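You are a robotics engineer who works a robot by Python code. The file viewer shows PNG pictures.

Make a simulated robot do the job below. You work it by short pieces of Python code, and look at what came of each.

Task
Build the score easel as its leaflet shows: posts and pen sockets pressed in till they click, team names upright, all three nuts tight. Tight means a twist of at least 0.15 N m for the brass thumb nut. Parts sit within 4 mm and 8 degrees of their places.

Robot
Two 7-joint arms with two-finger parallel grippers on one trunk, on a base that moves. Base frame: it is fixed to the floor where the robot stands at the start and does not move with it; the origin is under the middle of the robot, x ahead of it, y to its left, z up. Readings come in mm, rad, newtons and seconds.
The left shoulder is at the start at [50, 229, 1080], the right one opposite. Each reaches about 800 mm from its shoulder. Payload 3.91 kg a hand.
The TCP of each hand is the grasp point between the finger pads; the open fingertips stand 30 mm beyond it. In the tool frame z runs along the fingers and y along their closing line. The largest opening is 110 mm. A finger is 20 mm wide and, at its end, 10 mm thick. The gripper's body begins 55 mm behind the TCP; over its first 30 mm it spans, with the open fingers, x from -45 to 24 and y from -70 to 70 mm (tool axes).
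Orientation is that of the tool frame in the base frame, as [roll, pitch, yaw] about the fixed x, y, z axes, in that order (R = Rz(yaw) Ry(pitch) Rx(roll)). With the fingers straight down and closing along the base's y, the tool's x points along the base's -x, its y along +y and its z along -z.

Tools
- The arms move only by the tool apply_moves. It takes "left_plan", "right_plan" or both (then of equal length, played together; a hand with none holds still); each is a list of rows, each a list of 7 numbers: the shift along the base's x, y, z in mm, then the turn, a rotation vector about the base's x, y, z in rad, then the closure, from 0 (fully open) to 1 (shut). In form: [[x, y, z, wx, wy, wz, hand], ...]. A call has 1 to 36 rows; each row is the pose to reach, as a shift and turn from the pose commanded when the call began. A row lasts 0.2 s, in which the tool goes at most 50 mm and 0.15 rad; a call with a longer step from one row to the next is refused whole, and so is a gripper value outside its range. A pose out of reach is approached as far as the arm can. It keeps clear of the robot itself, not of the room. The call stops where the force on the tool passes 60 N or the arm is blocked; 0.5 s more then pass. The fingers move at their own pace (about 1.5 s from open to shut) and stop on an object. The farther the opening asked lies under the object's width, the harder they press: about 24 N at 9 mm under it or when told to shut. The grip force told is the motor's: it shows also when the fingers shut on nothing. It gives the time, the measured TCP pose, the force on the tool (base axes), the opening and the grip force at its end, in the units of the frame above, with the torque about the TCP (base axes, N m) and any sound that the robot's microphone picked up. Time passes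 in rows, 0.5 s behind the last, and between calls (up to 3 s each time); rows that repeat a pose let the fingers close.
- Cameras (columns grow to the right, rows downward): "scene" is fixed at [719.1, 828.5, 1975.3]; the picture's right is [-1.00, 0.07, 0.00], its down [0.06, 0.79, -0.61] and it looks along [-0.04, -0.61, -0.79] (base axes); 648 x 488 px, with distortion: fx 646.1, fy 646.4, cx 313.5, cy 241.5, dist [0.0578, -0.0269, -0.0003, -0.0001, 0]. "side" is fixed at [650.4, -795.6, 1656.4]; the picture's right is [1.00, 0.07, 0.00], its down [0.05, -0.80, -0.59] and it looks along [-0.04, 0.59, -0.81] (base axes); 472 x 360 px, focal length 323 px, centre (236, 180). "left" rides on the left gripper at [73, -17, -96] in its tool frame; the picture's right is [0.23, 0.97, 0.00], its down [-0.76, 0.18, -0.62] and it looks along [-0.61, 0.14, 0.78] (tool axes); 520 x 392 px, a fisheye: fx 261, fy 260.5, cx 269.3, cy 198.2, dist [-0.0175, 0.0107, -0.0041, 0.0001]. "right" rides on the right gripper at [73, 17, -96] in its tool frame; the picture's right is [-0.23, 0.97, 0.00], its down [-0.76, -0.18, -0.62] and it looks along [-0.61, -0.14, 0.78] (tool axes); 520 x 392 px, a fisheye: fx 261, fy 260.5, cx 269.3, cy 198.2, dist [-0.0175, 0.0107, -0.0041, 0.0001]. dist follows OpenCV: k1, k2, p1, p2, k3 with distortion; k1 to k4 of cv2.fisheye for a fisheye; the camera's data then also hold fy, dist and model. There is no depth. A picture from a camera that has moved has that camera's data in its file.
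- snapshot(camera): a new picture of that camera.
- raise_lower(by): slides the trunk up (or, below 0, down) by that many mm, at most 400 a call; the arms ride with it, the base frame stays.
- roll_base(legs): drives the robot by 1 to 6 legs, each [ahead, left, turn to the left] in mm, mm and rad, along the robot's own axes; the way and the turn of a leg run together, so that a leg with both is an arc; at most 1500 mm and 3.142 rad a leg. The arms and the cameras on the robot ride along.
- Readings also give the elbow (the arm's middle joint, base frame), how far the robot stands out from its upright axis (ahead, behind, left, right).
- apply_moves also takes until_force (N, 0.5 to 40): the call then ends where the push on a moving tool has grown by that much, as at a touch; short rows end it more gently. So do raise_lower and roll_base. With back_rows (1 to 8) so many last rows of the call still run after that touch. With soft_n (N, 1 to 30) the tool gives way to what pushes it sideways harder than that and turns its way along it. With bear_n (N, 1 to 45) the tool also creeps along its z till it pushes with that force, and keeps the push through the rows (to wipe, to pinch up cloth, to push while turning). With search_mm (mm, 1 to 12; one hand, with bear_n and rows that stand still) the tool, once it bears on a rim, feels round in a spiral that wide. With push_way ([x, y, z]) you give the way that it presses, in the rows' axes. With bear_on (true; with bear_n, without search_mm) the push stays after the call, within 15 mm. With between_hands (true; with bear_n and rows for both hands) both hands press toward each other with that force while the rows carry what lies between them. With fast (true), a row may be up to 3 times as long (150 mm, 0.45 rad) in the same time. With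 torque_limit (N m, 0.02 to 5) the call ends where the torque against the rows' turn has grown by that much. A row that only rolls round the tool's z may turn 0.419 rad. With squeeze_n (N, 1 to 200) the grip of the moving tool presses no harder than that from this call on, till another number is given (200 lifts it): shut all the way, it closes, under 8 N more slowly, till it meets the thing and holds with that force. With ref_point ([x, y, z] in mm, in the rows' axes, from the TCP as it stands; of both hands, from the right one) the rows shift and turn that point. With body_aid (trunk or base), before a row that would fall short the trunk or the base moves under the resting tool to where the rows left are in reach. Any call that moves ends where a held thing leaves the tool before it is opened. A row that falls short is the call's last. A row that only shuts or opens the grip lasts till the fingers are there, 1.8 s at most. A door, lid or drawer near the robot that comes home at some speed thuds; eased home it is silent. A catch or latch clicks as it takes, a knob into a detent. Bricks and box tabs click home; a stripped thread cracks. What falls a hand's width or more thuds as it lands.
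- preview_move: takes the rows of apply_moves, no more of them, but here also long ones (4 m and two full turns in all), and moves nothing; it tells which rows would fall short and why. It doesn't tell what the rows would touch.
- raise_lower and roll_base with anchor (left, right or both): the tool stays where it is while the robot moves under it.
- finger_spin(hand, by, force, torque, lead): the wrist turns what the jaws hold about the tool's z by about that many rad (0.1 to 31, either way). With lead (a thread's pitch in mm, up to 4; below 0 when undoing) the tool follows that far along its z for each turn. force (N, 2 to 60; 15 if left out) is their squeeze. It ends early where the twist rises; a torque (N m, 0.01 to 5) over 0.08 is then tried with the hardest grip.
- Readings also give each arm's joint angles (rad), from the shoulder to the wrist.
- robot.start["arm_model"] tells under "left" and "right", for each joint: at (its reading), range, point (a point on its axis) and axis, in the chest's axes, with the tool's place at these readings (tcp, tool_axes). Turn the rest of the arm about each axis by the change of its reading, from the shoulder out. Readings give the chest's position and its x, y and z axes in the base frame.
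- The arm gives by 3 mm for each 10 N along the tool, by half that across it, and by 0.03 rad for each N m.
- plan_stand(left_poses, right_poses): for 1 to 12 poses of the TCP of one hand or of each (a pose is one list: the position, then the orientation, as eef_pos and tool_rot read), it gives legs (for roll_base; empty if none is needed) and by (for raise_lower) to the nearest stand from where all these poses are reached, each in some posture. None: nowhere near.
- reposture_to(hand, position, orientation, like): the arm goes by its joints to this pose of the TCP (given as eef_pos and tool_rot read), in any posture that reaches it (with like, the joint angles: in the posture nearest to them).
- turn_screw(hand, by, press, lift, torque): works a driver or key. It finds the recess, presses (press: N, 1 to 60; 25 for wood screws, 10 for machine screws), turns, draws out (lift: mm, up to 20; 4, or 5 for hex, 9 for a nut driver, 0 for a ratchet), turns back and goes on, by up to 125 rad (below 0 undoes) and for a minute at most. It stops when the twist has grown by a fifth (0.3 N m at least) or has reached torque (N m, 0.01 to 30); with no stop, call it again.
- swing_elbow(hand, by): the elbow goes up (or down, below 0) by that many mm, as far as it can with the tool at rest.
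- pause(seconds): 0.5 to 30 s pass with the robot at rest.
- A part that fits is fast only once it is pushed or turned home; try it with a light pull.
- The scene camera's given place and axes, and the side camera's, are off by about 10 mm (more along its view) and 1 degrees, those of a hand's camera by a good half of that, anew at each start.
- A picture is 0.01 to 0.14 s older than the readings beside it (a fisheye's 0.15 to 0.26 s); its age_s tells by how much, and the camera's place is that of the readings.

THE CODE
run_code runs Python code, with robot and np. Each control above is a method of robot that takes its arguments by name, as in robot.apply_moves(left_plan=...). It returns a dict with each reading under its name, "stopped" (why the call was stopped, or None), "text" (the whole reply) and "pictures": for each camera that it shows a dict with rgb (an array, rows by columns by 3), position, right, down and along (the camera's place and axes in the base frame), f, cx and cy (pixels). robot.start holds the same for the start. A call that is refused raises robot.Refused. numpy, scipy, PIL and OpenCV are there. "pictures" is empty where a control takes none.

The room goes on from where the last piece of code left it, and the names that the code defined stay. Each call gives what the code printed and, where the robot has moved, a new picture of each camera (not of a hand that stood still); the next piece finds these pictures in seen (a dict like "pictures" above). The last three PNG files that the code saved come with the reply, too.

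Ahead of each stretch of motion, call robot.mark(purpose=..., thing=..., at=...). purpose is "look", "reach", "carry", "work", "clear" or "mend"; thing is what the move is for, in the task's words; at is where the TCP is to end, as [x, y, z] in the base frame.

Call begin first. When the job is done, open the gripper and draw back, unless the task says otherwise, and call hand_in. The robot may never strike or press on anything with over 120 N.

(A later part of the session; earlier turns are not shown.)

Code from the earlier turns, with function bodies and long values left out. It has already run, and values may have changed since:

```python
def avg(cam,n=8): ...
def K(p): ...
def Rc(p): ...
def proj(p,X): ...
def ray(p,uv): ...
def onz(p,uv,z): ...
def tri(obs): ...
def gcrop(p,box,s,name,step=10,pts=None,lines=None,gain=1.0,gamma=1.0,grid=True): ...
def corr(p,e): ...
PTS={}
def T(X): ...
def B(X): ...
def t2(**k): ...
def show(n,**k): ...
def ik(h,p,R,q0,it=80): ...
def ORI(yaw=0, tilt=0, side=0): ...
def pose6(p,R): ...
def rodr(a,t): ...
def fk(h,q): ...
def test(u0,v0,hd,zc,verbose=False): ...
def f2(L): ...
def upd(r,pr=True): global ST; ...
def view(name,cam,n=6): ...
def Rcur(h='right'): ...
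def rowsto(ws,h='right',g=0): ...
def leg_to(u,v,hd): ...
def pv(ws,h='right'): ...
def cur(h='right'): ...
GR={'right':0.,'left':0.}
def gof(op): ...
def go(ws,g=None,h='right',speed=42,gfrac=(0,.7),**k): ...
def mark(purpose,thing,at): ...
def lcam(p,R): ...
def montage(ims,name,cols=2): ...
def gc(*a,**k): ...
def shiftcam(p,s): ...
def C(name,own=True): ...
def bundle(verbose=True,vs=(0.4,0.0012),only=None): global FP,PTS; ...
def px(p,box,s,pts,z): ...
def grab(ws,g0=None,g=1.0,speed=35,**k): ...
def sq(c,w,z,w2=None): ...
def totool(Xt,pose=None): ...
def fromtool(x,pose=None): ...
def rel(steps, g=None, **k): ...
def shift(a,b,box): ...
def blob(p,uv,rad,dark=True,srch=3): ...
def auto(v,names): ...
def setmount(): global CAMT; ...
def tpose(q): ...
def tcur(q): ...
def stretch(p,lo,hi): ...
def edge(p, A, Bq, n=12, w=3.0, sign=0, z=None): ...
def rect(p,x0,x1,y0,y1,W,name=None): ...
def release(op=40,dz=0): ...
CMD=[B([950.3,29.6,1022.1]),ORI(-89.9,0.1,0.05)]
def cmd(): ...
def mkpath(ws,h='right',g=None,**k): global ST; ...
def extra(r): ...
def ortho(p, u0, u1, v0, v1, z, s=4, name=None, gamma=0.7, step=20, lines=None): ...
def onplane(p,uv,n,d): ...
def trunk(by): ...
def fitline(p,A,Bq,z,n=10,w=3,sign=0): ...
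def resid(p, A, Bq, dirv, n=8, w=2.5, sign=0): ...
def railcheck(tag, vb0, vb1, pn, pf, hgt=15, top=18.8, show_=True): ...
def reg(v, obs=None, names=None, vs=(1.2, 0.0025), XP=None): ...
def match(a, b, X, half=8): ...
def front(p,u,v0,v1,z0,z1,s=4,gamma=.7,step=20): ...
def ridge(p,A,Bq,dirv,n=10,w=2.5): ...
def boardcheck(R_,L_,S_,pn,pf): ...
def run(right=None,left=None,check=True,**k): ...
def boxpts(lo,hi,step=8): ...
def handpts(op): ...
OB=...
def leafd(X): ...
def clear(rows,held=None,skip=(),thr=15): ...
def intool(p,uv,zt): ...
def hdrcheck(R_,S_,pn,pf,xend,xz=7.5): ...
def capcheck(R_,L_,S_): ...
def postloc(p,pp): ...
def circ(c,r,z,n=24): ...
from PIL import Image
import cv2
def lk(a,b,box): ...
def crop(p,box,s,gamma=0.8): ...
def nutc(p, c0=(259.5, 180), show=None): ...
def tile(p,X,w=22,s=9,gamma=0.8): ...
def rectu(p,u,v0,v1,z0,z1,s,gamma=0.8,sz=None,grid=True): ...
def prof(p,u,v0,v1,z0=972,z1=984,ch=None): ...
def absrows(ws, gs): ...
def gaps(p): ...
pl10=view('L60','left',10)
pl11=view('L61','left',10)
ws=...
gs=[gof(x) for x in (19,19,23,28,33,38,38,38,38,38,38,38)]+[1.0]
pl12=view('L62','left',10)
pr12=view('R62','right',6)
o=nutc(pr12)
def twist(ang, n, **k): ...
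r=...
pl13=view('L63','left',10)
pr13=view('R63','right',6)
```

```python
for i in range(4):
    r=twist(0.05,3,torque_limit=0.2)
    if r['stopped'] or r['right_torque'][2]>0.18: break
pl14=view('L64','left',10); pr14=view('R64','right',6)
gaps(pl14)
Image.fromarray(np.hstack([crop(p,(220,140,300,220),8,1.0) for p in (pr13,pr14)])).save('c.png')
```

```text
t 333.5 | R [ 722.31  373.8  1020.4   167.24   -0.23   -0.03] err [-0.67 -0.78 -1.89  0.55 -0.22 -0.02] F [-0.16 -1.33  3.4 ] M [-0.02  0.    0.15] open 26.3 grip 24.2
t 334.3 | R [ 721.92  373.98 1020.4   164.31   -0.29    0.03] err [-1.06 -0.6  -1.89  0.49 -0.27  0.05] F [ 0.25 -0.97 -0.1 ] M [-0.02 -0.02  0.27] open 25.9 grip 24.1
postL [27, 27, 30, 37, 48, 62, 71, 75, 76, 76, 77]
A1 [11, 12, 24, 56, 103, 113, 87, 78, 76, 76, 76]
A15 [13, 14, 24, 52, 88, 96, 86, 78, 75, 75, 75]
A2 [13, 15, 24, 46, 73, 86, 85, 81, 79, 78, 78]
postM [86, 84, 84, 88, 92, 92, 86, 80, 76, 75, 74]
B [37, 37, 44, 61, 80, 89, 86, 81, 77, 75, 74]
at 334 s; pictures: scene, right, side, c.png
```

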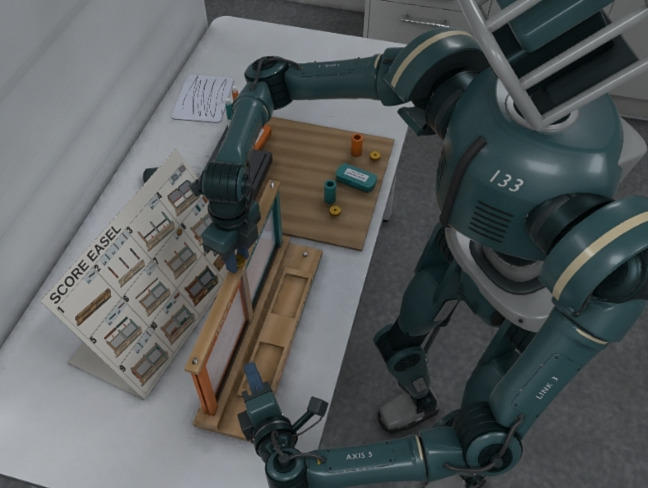

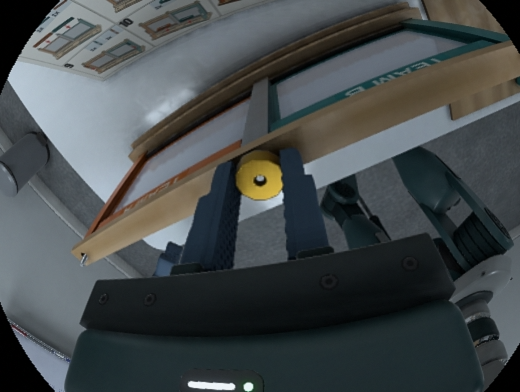

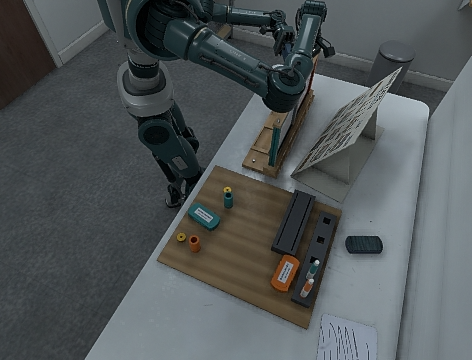

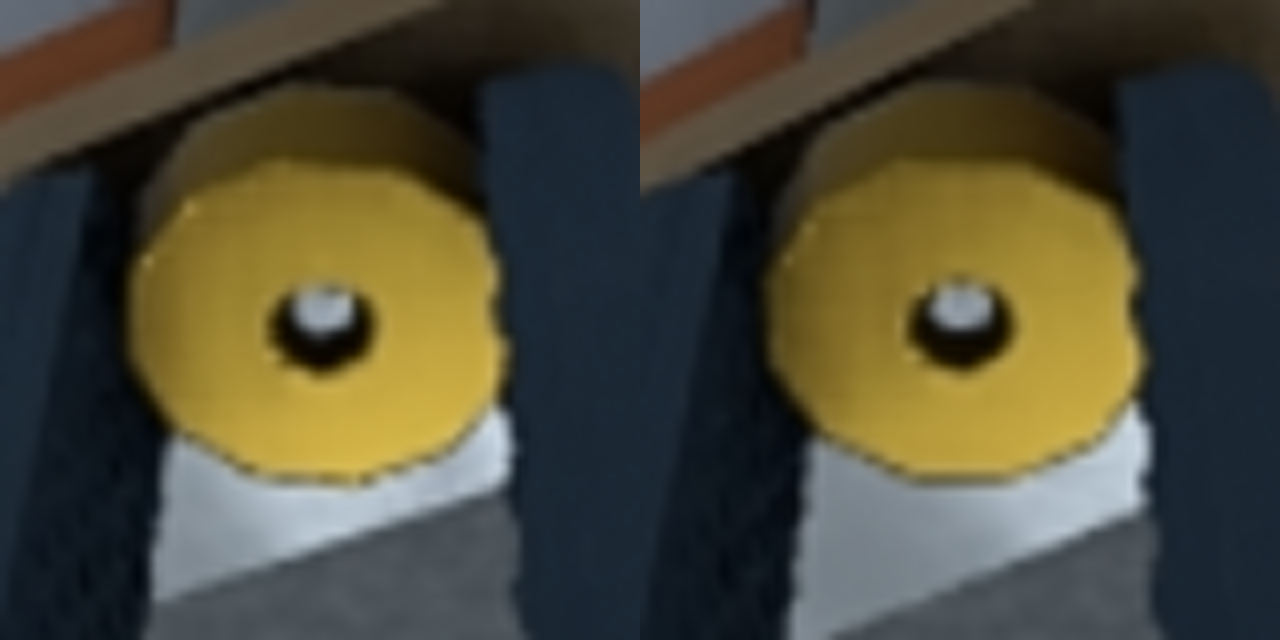

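```python
r=twist(-0.085,2)
pl15=view('L65','left',10)
def edgez(p,u,v0,v1,z0,z1,ch=None):
    zs,pr=prof(p,u,v0,v1,z0,z1); y=pr.mean(1) if ch is None else pr[:,ch]
    lo,hi=y[:3].mean(),y[-3:].mean(); f=(y-lo)/(hi-lo)
    return zs[-1]+0.125-f.sum()*0.25
def textz(p,ref,u,v0,v1,z0,z1):
    A=rectu(ref,u,v0,v1,z0,z1,4,1.0,4)[22:,32:].astype(float); Bq=rectu(p,u,v0,v1,z0,z1,4,1.0,4)[22:,32:].astype(float)
    W=np.eye(2,3,dtype=np.float32); cc,W=cv2.findTransformECC(A.mean(2).astype(np.float32),Bq.mean(2).astype(np.float32),W,cv2.MOTION_TRANSLATION,(3,100,1e-6),None,5)
    return -W[0,2]/4,-W[1,2]/4
names=['L57','L58','L59','L60','L61','L62','L63','L64','L65']
for nm in names:
    p=C(nm); dv,dz=textz(p,C('L58'),716,430,530,952,981)
    bars=[edgez(p,716,a_+dv,b_+dv,947,953,0) for a_,b_ in ((525,550),(400,430))]
    cap=[edgez(p,711,a_,b_,985,992,2) for a_,b_ in ((588,592),(430,490),(402,420),(325,345))]
    stud=edgez(p,716,582.6+dv*.5,585+dv*.5,995,1004)
    nut=edgez(p,716,362,372,999,1009,2)
    print(nm,'text',np.round([dv,dz],2),'bars',np.round(np.array(bars)-dz,2),'cap',np.round(np.array(cap)-dz,2),'stud',round(stud-dz,2),'nut',round(nut-dz,2))
Image.fromarray(np.hstack([rectu(C(nm),716,570,596,970,1005,9,1.0,18) for nm in ('L57','L58','L59','L60','L61','L62','L65')])).save('a.png')
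```

```text
t 334.9 | R [ 722.67  374.25 1020.4   167.87   -0.29    0.09] err [-0.31 -0.32 -1.89 -0.83 -0.27  0.11] F [ 0.38 -1.35  0.  ] M [-0.01 -0.   -0.24] open 26.1 grip 23.4
L57 text [ 0.17 -0.05] bars [950.56 950.54] cap [988.86 988.58 980.62 988.12] stud 999.42 nut 1003.64
L58 text [-0. -0.] bars [950.43 950.7 ] cap [988.72 988.63 988.56 988.33] stud 999.87 nut 1004.46
L59 text [ 1.05 -0.64] bars [950.36 950.72] cap [988.42 988.55 988.28 988.46] stud 999.96 nut 1004.49
L60 text [ 1.04 -0.69] bars [950.42 950.67] cap [988.44 988.56 988.29 988.39] stud 999.77 nut 1004.43
L61 text [ 0.83 -0.96] bars [950.38 950.62] cap [988.68 988.62 987.99 988.25] stud 999.99 nut 1004.39
L62 text [ 0.9  -0.81] bars [950.4  950.62] cap [988.61 988.55 986.85 988.19] stud 998.82 nut 1003.13
L63 text [ 1.13 -0.89] bars [950.41 950.63] cap [ 988.64  988.58 1031.35  988.2 ] stud 998.75 nut 1003.52
L64 text [ 1.26 -0.82] bars [950.41 950.63] cap [ 988.61  988.58 1021.12  988.27] stud 998.91 nut 1003.19
L65 text [ 1.35 -0.82] bars [950.42 950.69] cap [ 988.65  988.53 1006.    988.08] stud 998.53 nut 1003.6
at 335 s; pictures: scene, right, side, a.png
```

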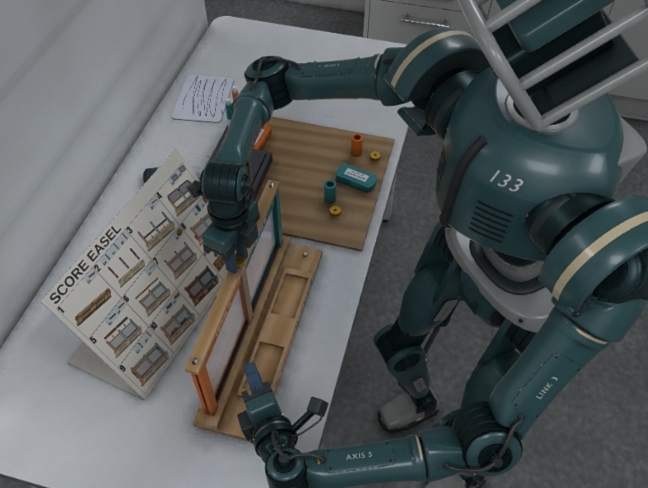

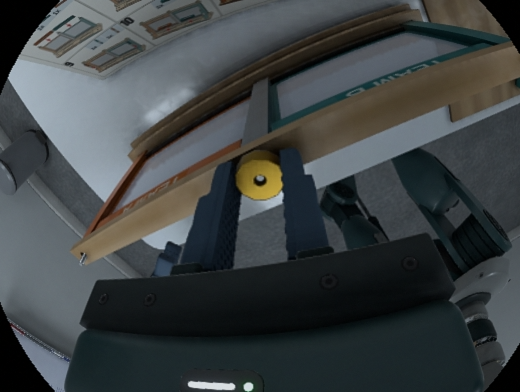

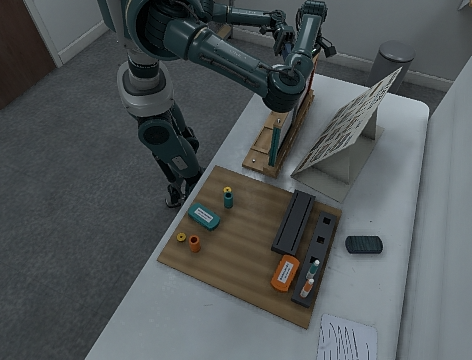

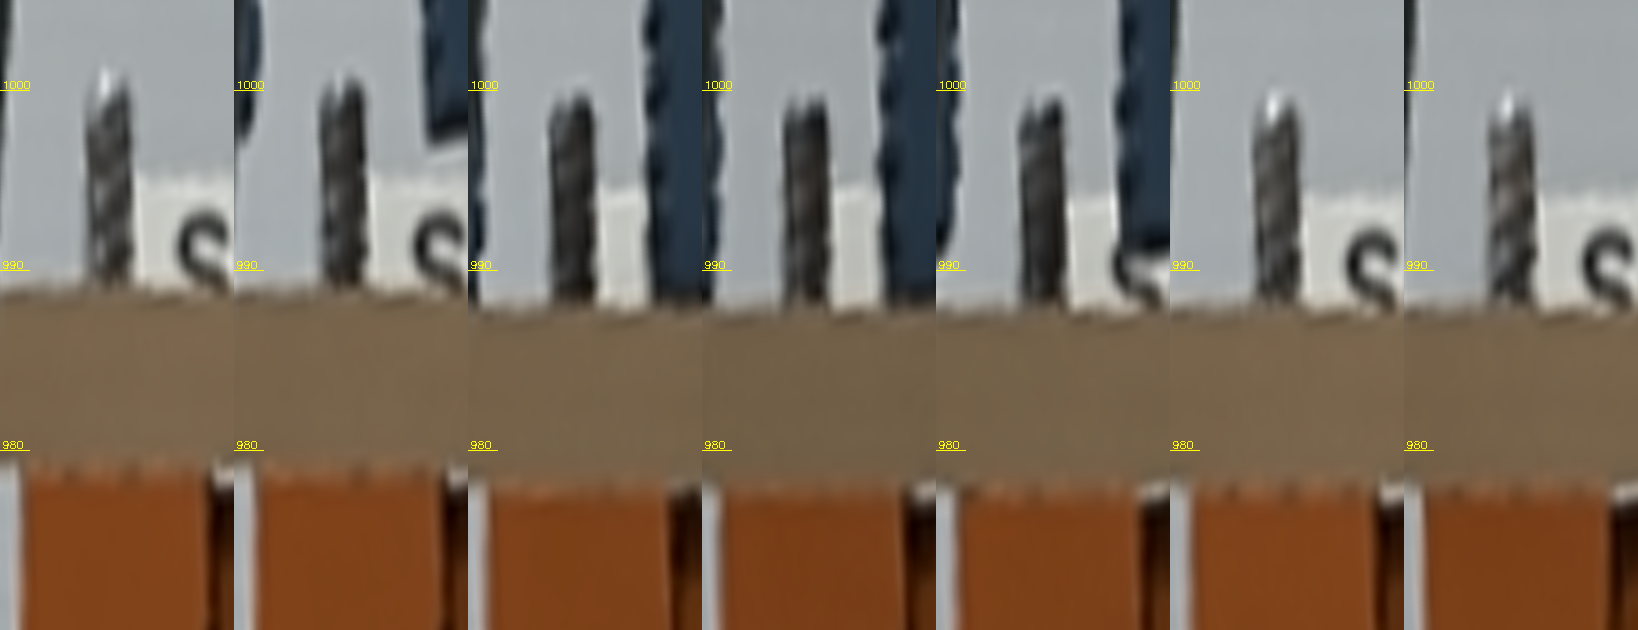

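```python
r=twist(0.04,1)
def orth(p,u0,u1,v0,v1,z,s,gamma=0.8):
    vv,uu=np.meshgrid(np.arange(v1,v0,-1/s),np.arange(u1,u0,-1/s)); X=np.c_[uu.ravel(),vv.ravel(),np.full(vv.size,z)]
    uv=proj(p,B(X)).astype(np.float32).reshape(vv.shape+(2,))
    im=cv2.remap(np.asarray(p['f32'],np.float32),uv[...,0],uv[...,1],cv2.INTER_CUBIC)
    im=(255*np.clip(im/255,0,1)**gamma).astype(np.uint8)
    for u in range(int(np.floor(u0/10))*10+10,int(u1),10):
        y=int((u1-u)*s); im[y,::10]=(255,255,0); cv2.putText(im,str(u),(2,y-2),0,0.35,(255,255,0),1)
    for v in range(int(np.floor(v0/10))*10+10,int(v1),10):
        x=int((v1-v)*s); im[::10,x]=(255,255,0); cv2.putText(im,str(v),(x+2,10),0,0.35,(255,255,0),1)
    return im
p=C('R58'); print(T(p['position']))
Image.fromarray(np.hstack([orth(p,700,745,560,605,988.5,14),orth(p,700,745,560,605,1000.5,14)])).save('a.png')
gcrop(p,(225,135,300,190),14,'b.png',grid=False)
p=C('R47'); print(T(p['position']))
Image.fromarray(np.hstack([orth(p,700,745,352,397,988.5,14),orth(p,700,745,352,397,1000.5,14)])).save('c.png')
```

```text
t 335.3 | R [ 722.45  374.28 1020.4   167.01   -0.34    0.09] err [-0.53 -0.3  -1.89  0.6  -0.33  0.11] F [-0.2  -0.92  1.4 ] M [ 0.01 -0.02  0.23] open 26.1 grip 24.2
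[ 803.46  560.27 1120.59]
[ 746.03  397.97 1108.45]
at 335 s; pictures: scene, side, a.png, b.png, c.png
```

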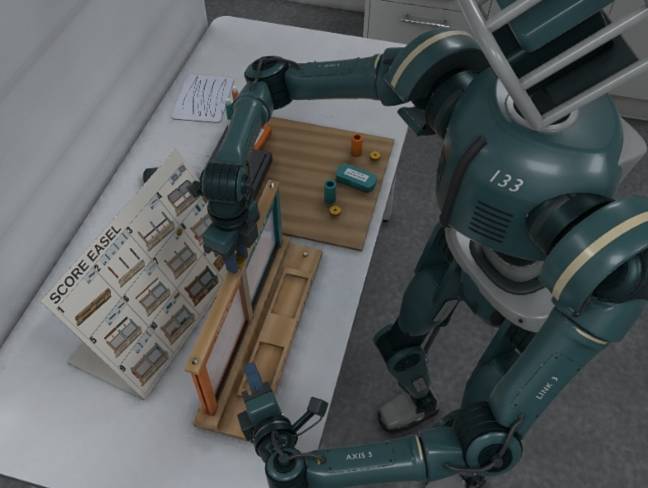

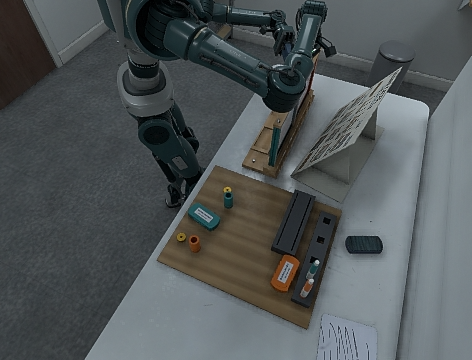

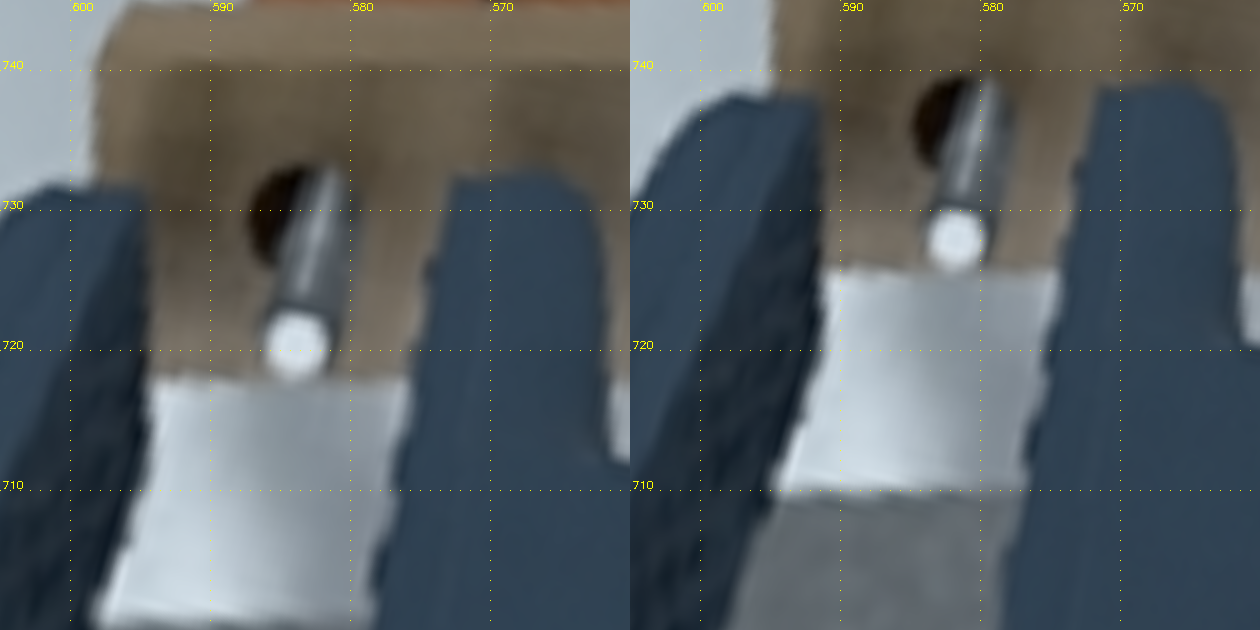

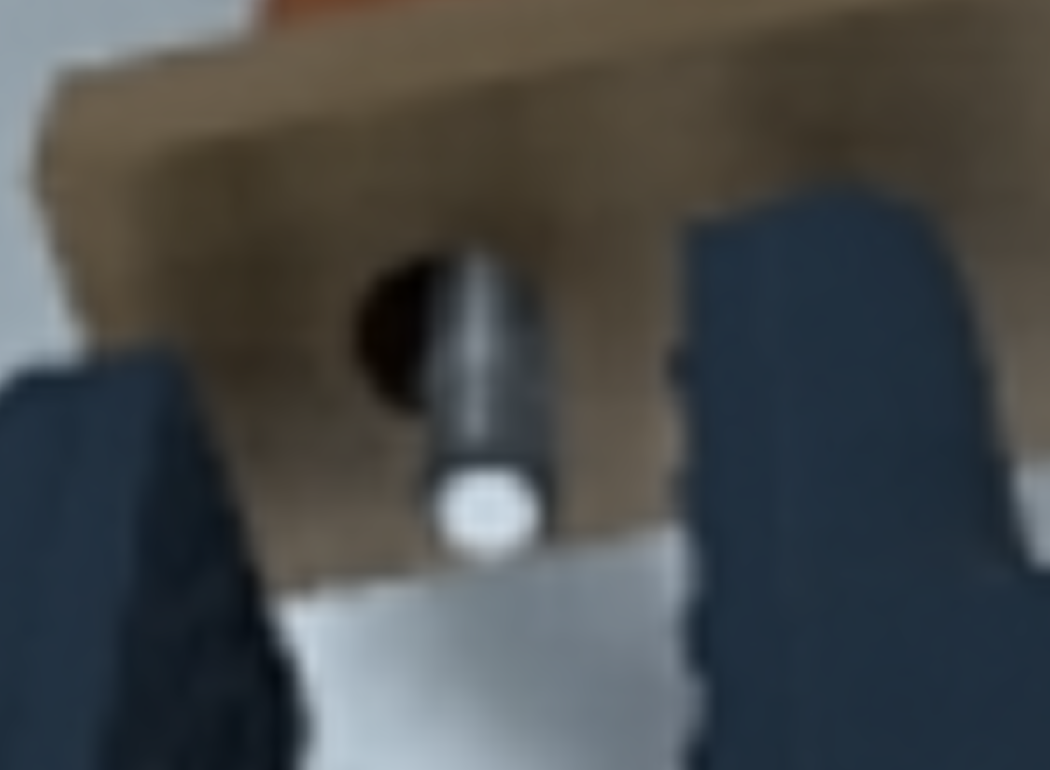

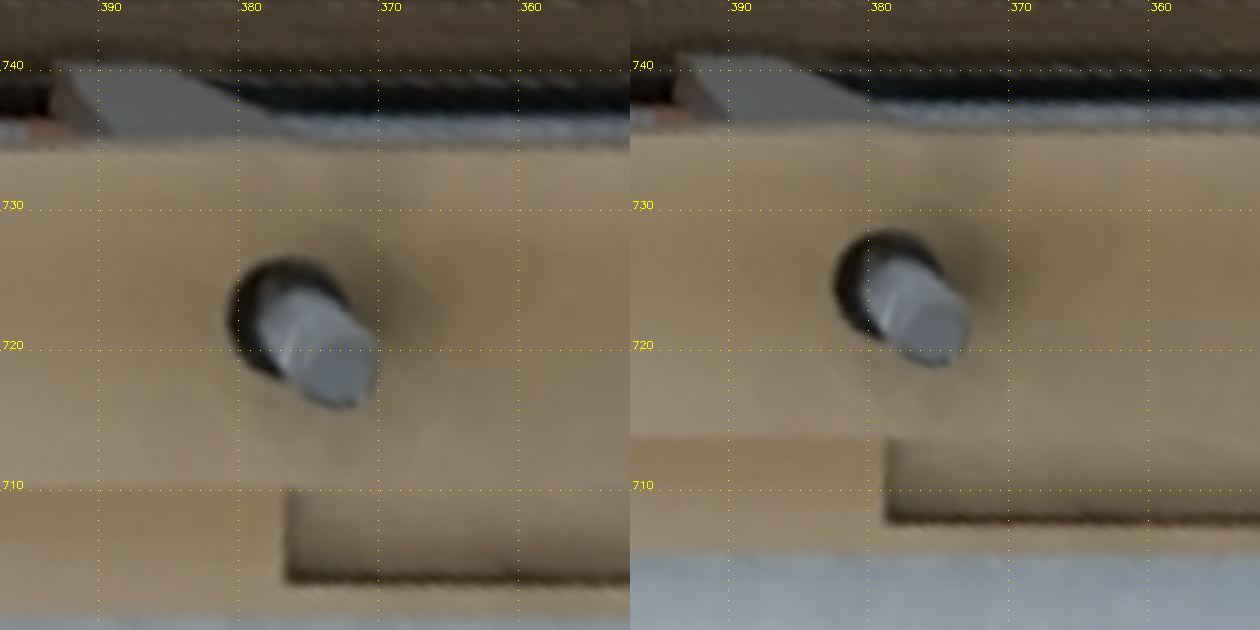

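```python
mark('mend','middle nut, eased to take the strain off the posts',(722.8,374.4,1021))
r=twist(-0.24,4)
pl16=view('L66','left',8); gaps(pl16)
r=twist(-1.3,7)
pl17=view('L67','left',10); gaps(pl17); pr17=view('R67','right',6)
print(r['right_joint angles'])
Image.fromarray(np.vstack([rectu(p,716,300,620,960,1010,4,sz=8) for p in (pl15,pl17)])).save('b.png')
```

```text
t 336.4 | R [ 722.55  374.31 1020.4   179.78   -0.34    0.09] err [ -0.43  -0.26  -1.89 359.63  -0.33   0.11] F [ 0.86 -0.33  2.3 ] M [ 0.01 -0.05 -0.08] open 26.1 grip 23.7
postL [25, 25, 28, 35, 48, 62, 70, 73, 74, 75, 76]
A1 [11, 12, 26, 60, 106, 109, 85, 78, 76, 76, 76]
A15 [13, 15, 26, 56, 90, 95, 84, 77, 75, 75, 75]
A2 [14, 16, 26, 50, 76, 86, 83, 80, 78, 78, 78]
postM [83, 82, 84, 88, 93, 92, 86, 79, 76, 75, 74]
B [47, 47, 53, 69, 84, 90, 86, 80, 77, 75, 75]
t 338.1 | R [ 723.14  374.74 1020.6  -105.33   -0.29    0.03] err [ 0.16  0.16 -1.69  0.03 -0.27  0.05] F [0.45 3.46 2.7 ] M [-0.03 -0.02 -0.02] open 26.1 grip 25.0
   >> heard: snap
postL [24, 25, 27, 34, 47, 60, 70, 73, 74, 75, 76]
A1 [10, 11, 28, 62, 107, 108, 84, 77, 75, 75, 75]
A15 [13, 15, 27, 60, 92, 94, 83, 76, 74, 73, 74]
A2 [13, 16, 29, 56, 80, 85, 80, 76, 75, 74, 74]
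postM [87, 86, 84, 83, 80, 75, 71, 67, 65, 63, 61]
B [38, 41, 53, 74, 89, 89, 81, 75, 72, 70, 69]
[1.239, 0.806, -1.29, 1.829, -1.784, 1.662, 0.41]
at 338 s; pictures: scene, right, side, b.png
```

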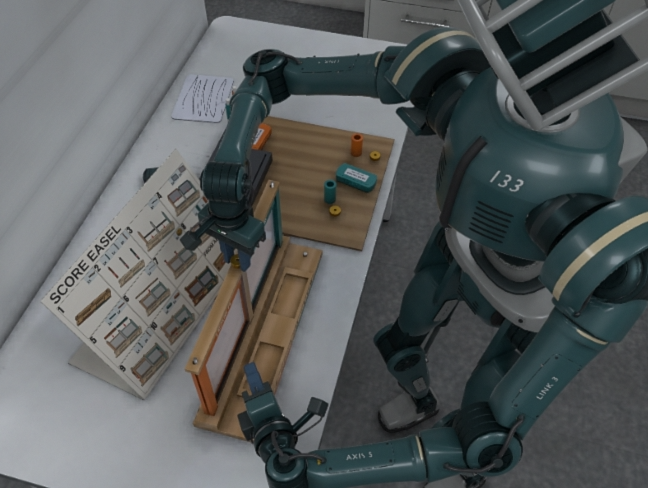

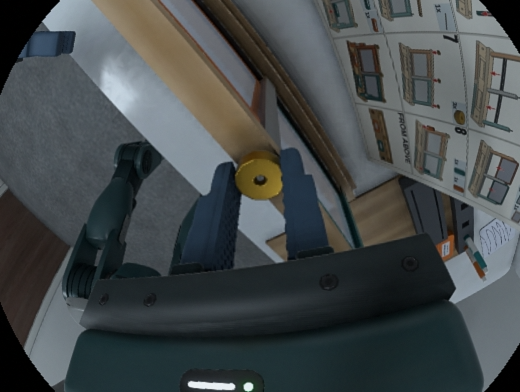

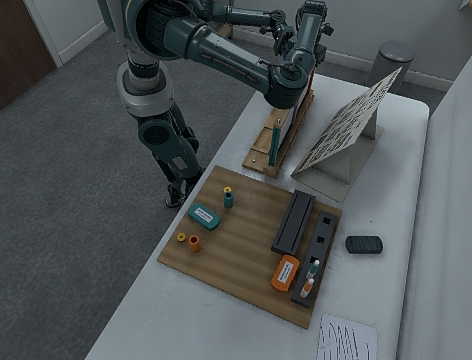

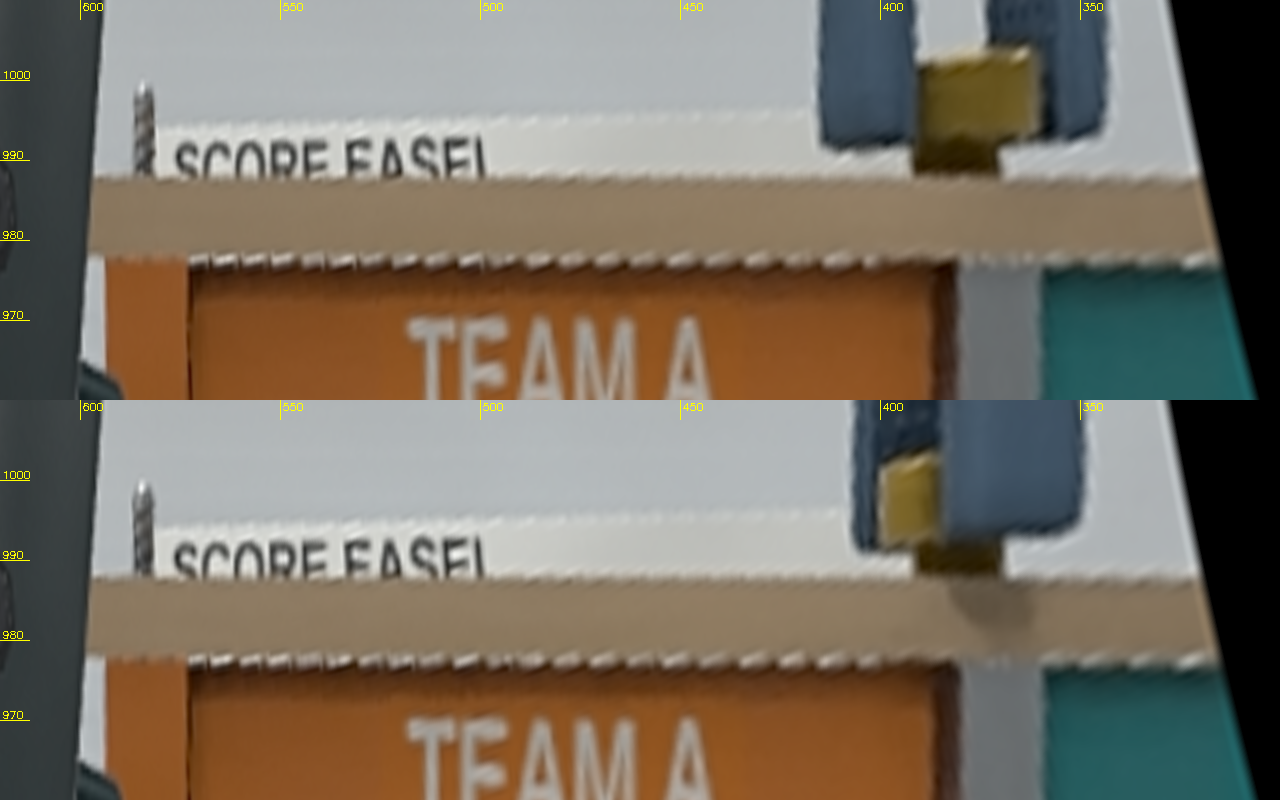

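```python
mark('work','brass thumb nut on the middle stud',(722.9,374.8,1021.5))
def tw(ang,n,d=(0,0,0),**k):
    d=B(d); return run([list(map(float,np.r_[d*(i+1)/n,0,0,-ang*(i+1)/n,GR['right']])) for i in range(n)],**k)
tot=0
for ang,n,d in [(0.7,4,(0,0.3,0.8)),(0.25,2,(0,0,0)),(0.15,2,(0,0,0)),(0.1,2,(0,0,0))]+[(0.05,2,(0,0,0))]*8:
    r=tw(ang,n,d,torque_limit=0.2); tot+=ang; print('   total',round(tot,2))
    if r['stopped'] or r.get('heard') or r['right_torque'][2]>0.17: break
pl18=view('L68','left',10); gaps(pl18)
```

```text
t 339.3 | R [ 723.39  374.62 1020.5  -145.21   -0.06    0.09] err [ 0.41 -0.26 -2.59  0.26 -0.04  0.11] F [ 1.13  0.41 -0.5 ] M [0.03 0.05 0.02] open 26.1 grip 24.4
   total 0.7
t 340.1 | R [ 723.49  374.65 1020.4  -159.65   -0.23    0.03] err [ 0.51 -0.22 -2.69  0.15 -0.22  0.05] F [ 0.55 -0.65 -0.2 ] M [0.   0.   0.03] open 26.1 grip 23.6
   total 0.95
t 340.8 | R [ 723.52  374.56 1020.4  -168.41   -0.06    0.09] err [ 0.54 -0.32 -2.69 -0.03 -0.04  0.11] F [ 0.16 -0.15 -0.4 ] M [-0.02  0.    0.06] open 26.1 grip 24.9
   total 1.1
t 341.4 | R [ 723.55  374.47 1020.4  -173.8    -0.11    0.09] err [ 0.58 -0.41 -2.69  0.32 -0.1   0.11] F [-0.65  0.62 -0.2 ] M [ 0.02 -0.02  0.07] open 26.1 grip 24.1
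   >> heard: pop
   total 1.2
postL [24, 25, 27, 33, 44, 58, 69, 73, 74, 75, 75]
A1 [10, 10, 22, 53, 101, 110, 86, 77, 75, 75, 76]
A15 [12, 13, 24, 55, 90, 98, 86, 77, 74, 74, 74]
A2 [13, 15, 25, 47, 74, 85, 84, 80, 78, 77, 77]
postM [87, 86, 86, 90, 93, 92, 85, 79, 75, 74, 73]
B [39, 39, 47, 64, 81, 88, 85, 80, 76, 74, 74]
at 341 s; pictures: scene, right, side
```

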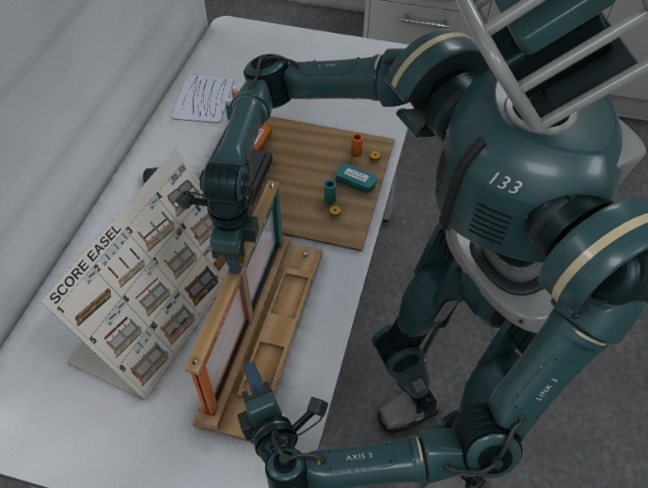

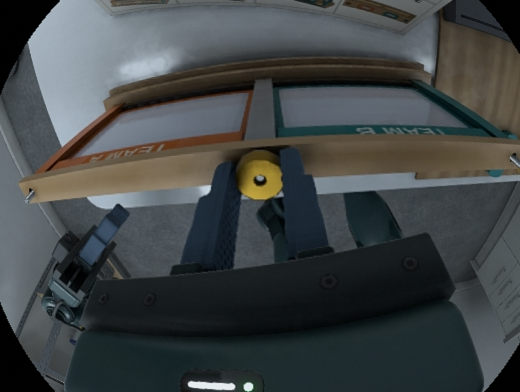

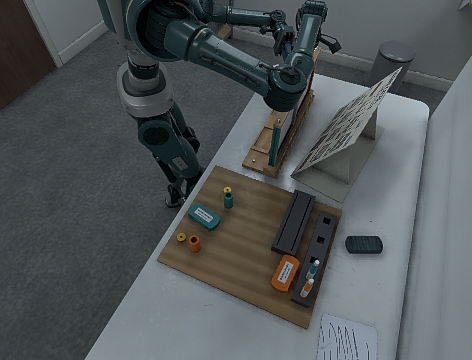

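```python
mark('mend','middle nut, eased until the outer nuts are on',(722.9,374.8,1021.5))
tot=0
for ang,n,d in [(-0.5,3,(-0.3,0,-0.8)),(-0.5,3,(0,0.3,-0.5)),(-0.5,3,(0,0.3,-0.3)),(-0.5,3,(0,0,-0.3))]:
    r=tw(ang,n,d); tot+=ang; print('   total',round(tot,2))
    if r.get('heard'): break
print(r['right_joint angles'])
```

```text
t 342.3 | R [ 723.42  374.84 1020.4  -145.27   -0.06    0.09] err [ 0.74 -0.04 -1.89  0.2  -0.04  0.11] F [-0.27 -0.73  1.3 ] M [-0.03 -0.   -0.01] open 26.1 grip 24.0
   >> heard: snap
   total -0.5
[1.232, 0.801, -1.267, 1.829, -1.785, 1.682, 1.107]
at 342 s; pictures: scene, right, side
```

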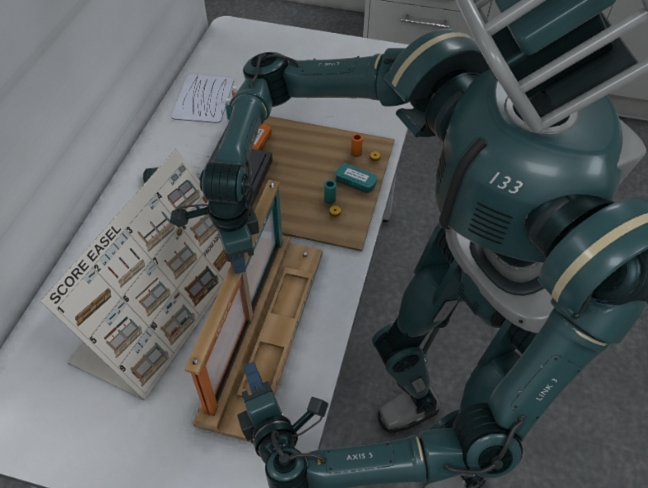

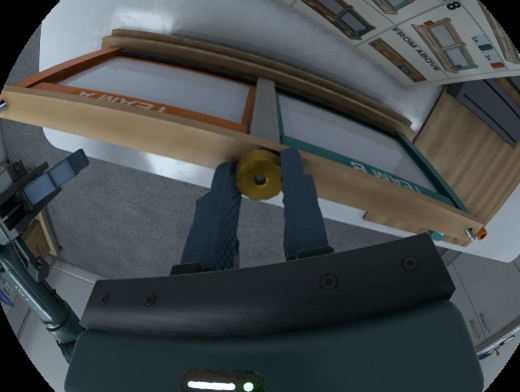

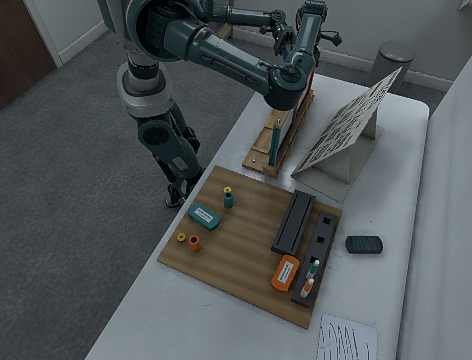

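```python
print({k:v for k,v in OB.items()}); print({k:np.round(T(v),1).tolist() for k,v in PTS.items()})
```

```text
{'easel': ((710, 154, 790), (736, 596, 989)), 'base': ((622, 144, 750), (746, 606, 793)), 'rackB': ((815, -125, 755), (905, 100, 781)), 'rackP': ((925, -245, 755), (977, 62, 781)), 'penT': ((941, -175, 755), (961, -154, 898)), 'penO': ((941, -225, 755), (961, -205, 898)), 'sockO': ((606, -218, 755), (635, -189, 815)), 'sockT': ((632, -41, 755), (661, -12, 815)), 'erT': ((548, -138, 755), (648, -68, 782)), 'erO': ((862, -222, 755), (912, -122, 782)), 'table': ((506, -700, 700), (1200, 780, 757)), 'studL': ((np.float64(719.4315670802509), np.float64(578.7949513068098), 979), (np.float64(727.4315670802509), np.float64(586.7949513068098), 1001)), 'studM': ((np.float64(718.9654564883223), np.float64(370.3284367797092), 979), (np.float64(726.9654564883223), np.float64(378.3284367797092), 1001)), 'studR': ((np.float64(718.0586223834425), np.float64(162.13115021623034), 979), (np.float64(726.0586223834425), np.float64(170.13115021623034), 1001))}
{'cap1': [551.1, -264.2, 767.7], 'cap2': [758.9, -265.0, 767.7], 'cap3': [967.7, -265.6, 767.7], 'holeL': [723.4, 582.8, 792.2], 'holeM': [723.0, 374.3, 792.2], 'holeR': [722.1, 166.1, 792.1], 'nut1': [568.4, -194.6, 772.5], 'nut2': [622.7, 16.0, 772.5], 'nut3': [781.9, 0.4, 772.5], 'pegL': [657.1, 583.0, 776.3], 'pegR': [656.0, 166.4, 776.3], 'penO': [951.0, -214.9, 896.6], 'penT': [950.8, -164.7, 896.6], 'sockO': [620.6, -203.3, 814.0], 'sockT': [646.9, -26.2, 813.9], 'studG': [951.0, -110.8, 984.8], 'studO': [951.3, -40.1, 984.9], 'studT': [951.1, 30.5, 984.8], 'trayc': [534.7, 106.5, 753.2]}
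at 342 s; pictures: none, as the robot has not moved
```

```python
OB['nutM']=((709,360,989),(737,388,1005))
g40=gof(40)
first=[[0,0,0,0,0,0,g40]]
keep=GR['right']; GR['right']=g40
ws=[(723,374.8,1046,-145),(722,340,1062,-138),(718,200,1060,-105),(705,100,1035,-80),(682,45,950,-58),(640,20,872,-44),(623,16,833,-40)]
rows=mkpath(ws,g=g40,speed=40)
GR['right']=keep
rows=first+rows
clear(rows)
print(np.round([T(CMD[0]+np.array(x[:3])) for x in rows],0).tolist())
print(robot.preview_move(right_plan=rows)['text'])
```

```text
rows 19 close: {('hand', 'easel'): (3.3, 1.0), ('hand', 'studM'): (4.5, 0.5), ('hand', 'nutM'): (0.0, 0.0), ('hand', 'sockT'): (12.3, 18.0)}
[[723.0, 375.0, 1022.0], [723.0, 375.0, 1043.0], [722.0, 349.0, 1061.0], [721.0, 315.0, 1062.0], [721.0, 284.0, 1062.0], [720.0, 255.0, 1061.0], [719.0, 225.0, 1061.0], [718.0, 196.0, 1060.0], [715.0, 165.0, 1056.0], [711.0, 135.0, 1049.0], [707.0, 108.0, 1039.0], [702.0, 87.0, 1024.0], [695.0, 68.0, 998.0], [687.0, 52.0, 965.0], [674.0, 38.0, 932.0], [656.0, 26.0, 901.0], [638.0, 19.0, 868.0], [627.0, 17.0, 844.0], [623.0, 16.0, 833.0]]
every row is in reach
at 342 s; pictures: scene, side
```

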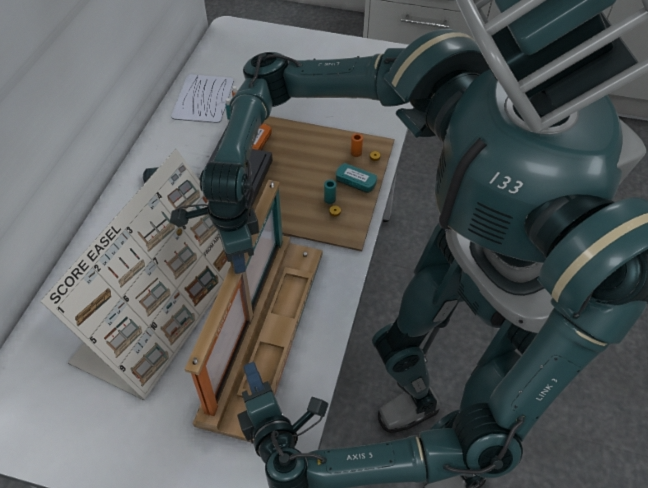

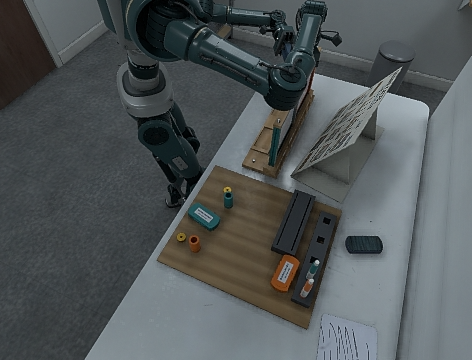

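```python
mark('clear','middle nut',(723,374.8,1050))
lift=absrows([(723,374.8,1037,-145),(723,370,1054,-144)],[g40,g40])
rows2=[rows[0]]+lift+rows[2:]
mark('reach','brass thumb nut (second)',(622.7,16,794))
r=run(rows2); print(r['right_joint angles'])
p=view('R70','right',6)
uv=np.ravel(proj(p,PTS['nut2'])); print(uv)
b_=blob(p,uv,3.5,dark=True,srch=6); print(b_, T(onz(p,b_,772.5)))
gcrop(p,(int(uv[0])-50,int(uv[1])-45,int(uv[0])+50,int(uv[1])+45),8,'a.png',pts=[b_])
```

```text
t 347.0 | R [621.2   16.68 831.   -39.73  -0.17   0.15] err [-1.59  0.6  -1.76  0.24 -0.15  0.13] F [-0.34 -0.23  0.4 ] M [-0.    0.01  0.  ] open 40.0 grip 0.0
[0.754, 1.703, -1.941, 2.234, -2.485, 0.661, -0.74]
[262.63 146.48]
(260.73625429553266, 146.7754868270332) [[621.79  15.03 772.5 ]]
Traceback (most recent call last):
  File "code143", line 10, in <module>
    gcrop(p,(int(uv[0])-50,int(uv[1])-45,int(uv[0])+50,int(uv[1])+45),8,'a.png',pts=[b_])
    ~~~~~^^^^^^^^^^^^^^^^^^^^^^^^^^^^^^^^^^^^^^^^^^^^^^^^^^^^^^^^^^^^^^^^^^^^^^^^^^^^^^^^
  File "code3", line 17, in gcrop
    for u,v in proj(p,pts):
               ~~~~^^^^^^^
  File "code2", line 15, in proj
    X=np.atleast_2d(np.array(X,float)); c=(X-p['position'])@Rc(p).T
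                                           ~^~~~~~~~~~~~~~
ValueError: operands could not be broadcast together with shapes (1,2) (3,)
at 347 s; pictures: scene, right, side
```

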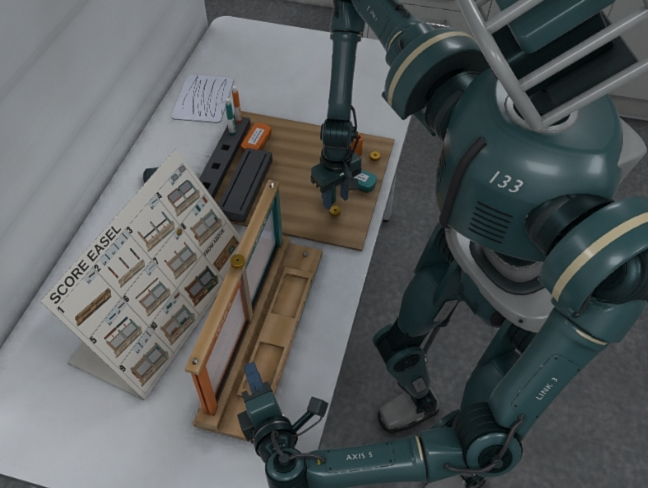

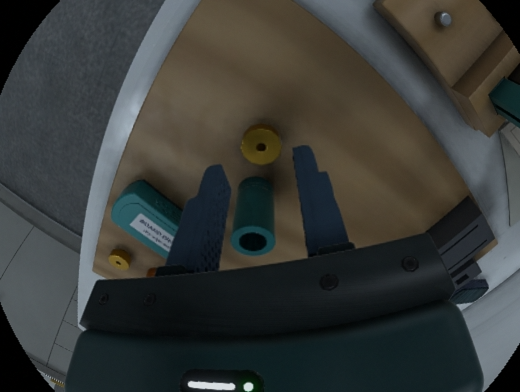

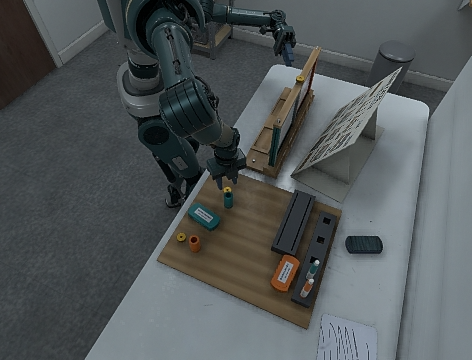

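```python
r=grab([(622.6,15.6,794.3,-40)],speed=22)
p=view('R71','right',6)
o=nutc(p,(259,178)); print(o.tolist(),np.ravel(intool(p,o[-1,:2],20.5)), T(onz(p,o[-1,:2],773)))
gcrop(p,(210,130,310,220),8,'a.png',grid=False)
```

```text
t 348.9 | R [621.99  14.2  792.1  -39.78   0.11  -0.26] err [-0.61 -1.4  -2.2   0.22  0.11 -0.26] F [-0.75 -0.27  0.4 ] M [0.01 0.   0.  ] open 26.7 grip 23.9
[[259.07, 173.43, 46.21, 51.57], [258.83, 178.25, 9.4, 12.4]] [-0.25 -0.46 20.5 ] [[620.34  13.8  773.  ]]
at 349 s; pictures: scene, right, side, a.png
```

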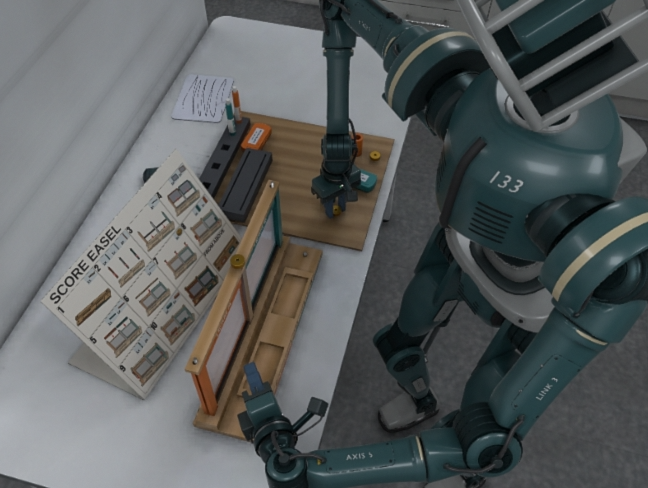

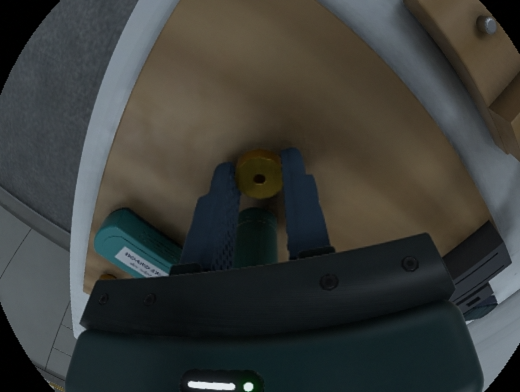

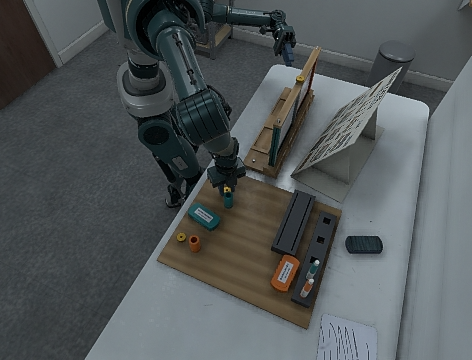

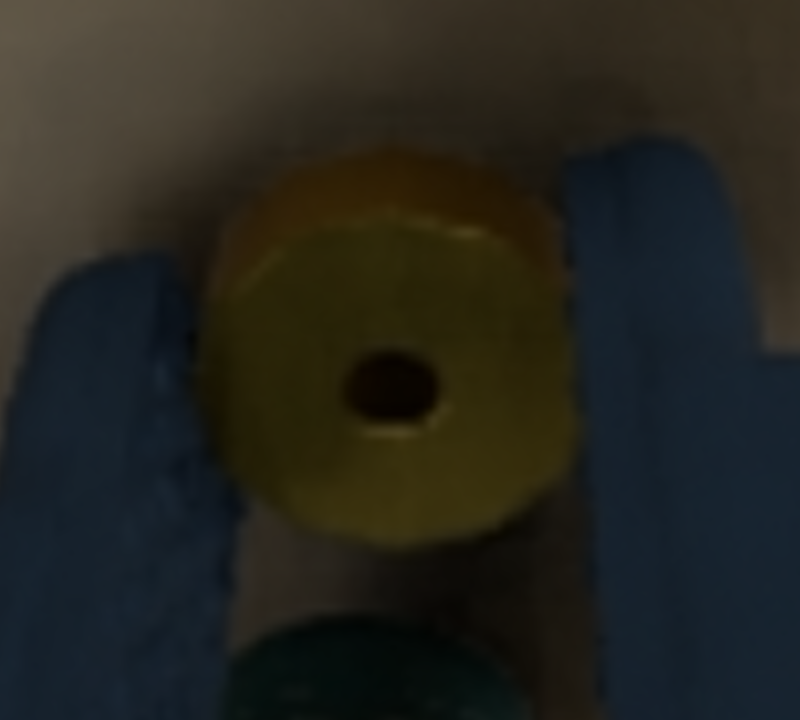

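```python
mark('carry','brass thumb nut to the right stud',(722.5,166,1035))
HN=boxpts((-13.5,-13.5,19),(13.5,13.5,35))
ws=[(623,16,840,-40),(650,28,905,-39),(686,55,985,-37),(706,100,1040,-34),(719,148,1056,-31),(722.5,166,1050,-30),(722.5,166,1036,-30)]
rows=mkpath(ws,speed=38)
clear(rows,HN)
r=run(rows); print(r['right_joint angles'])
p=view('R72','right',6)
o=nutc(p,(259,178)); print(o.tolist())
gcrop(p,(200,110,320,220),7,'a.png',grid=False,pts=[B([722.1,166.1,988.5]),B([722.1,166.1,1000.5])])
```

```text
rows 12 close: {('hand', 'sockT'): (14.1, 1.0), ('hand', 'table'): (7.3, 0.0), ('held', 'sockT'): (11.5, 2.0), ('held', 'table'): (2.3, 0.0), ('held', 'studR'): (0.0, 12.0), ('hand', 'studR'): (9.4, 12.0), ('held', 'easel'): (12.0, 12.0)}
t 351.8 | R [ 723.02  165.83 1035.4   -30.1    -0.11   -0.09] err [ 0.46 -0.15 -0.53 -0.09 -0.1  -0.08] F [ 0.58  0.74 -0.7 ] M [ 0.01 -0.02  0.02] open 26.7 grip 24.2
[1.019, 1.559, -1.129, 2.276, -1.644, 1.494, -1.164]
[[258.65, 172.95, 45.64, 50.97], [259.01, 178.54, 9.06, 11.85]]
at 352 s; pictures: scene, right, side, a.png
```

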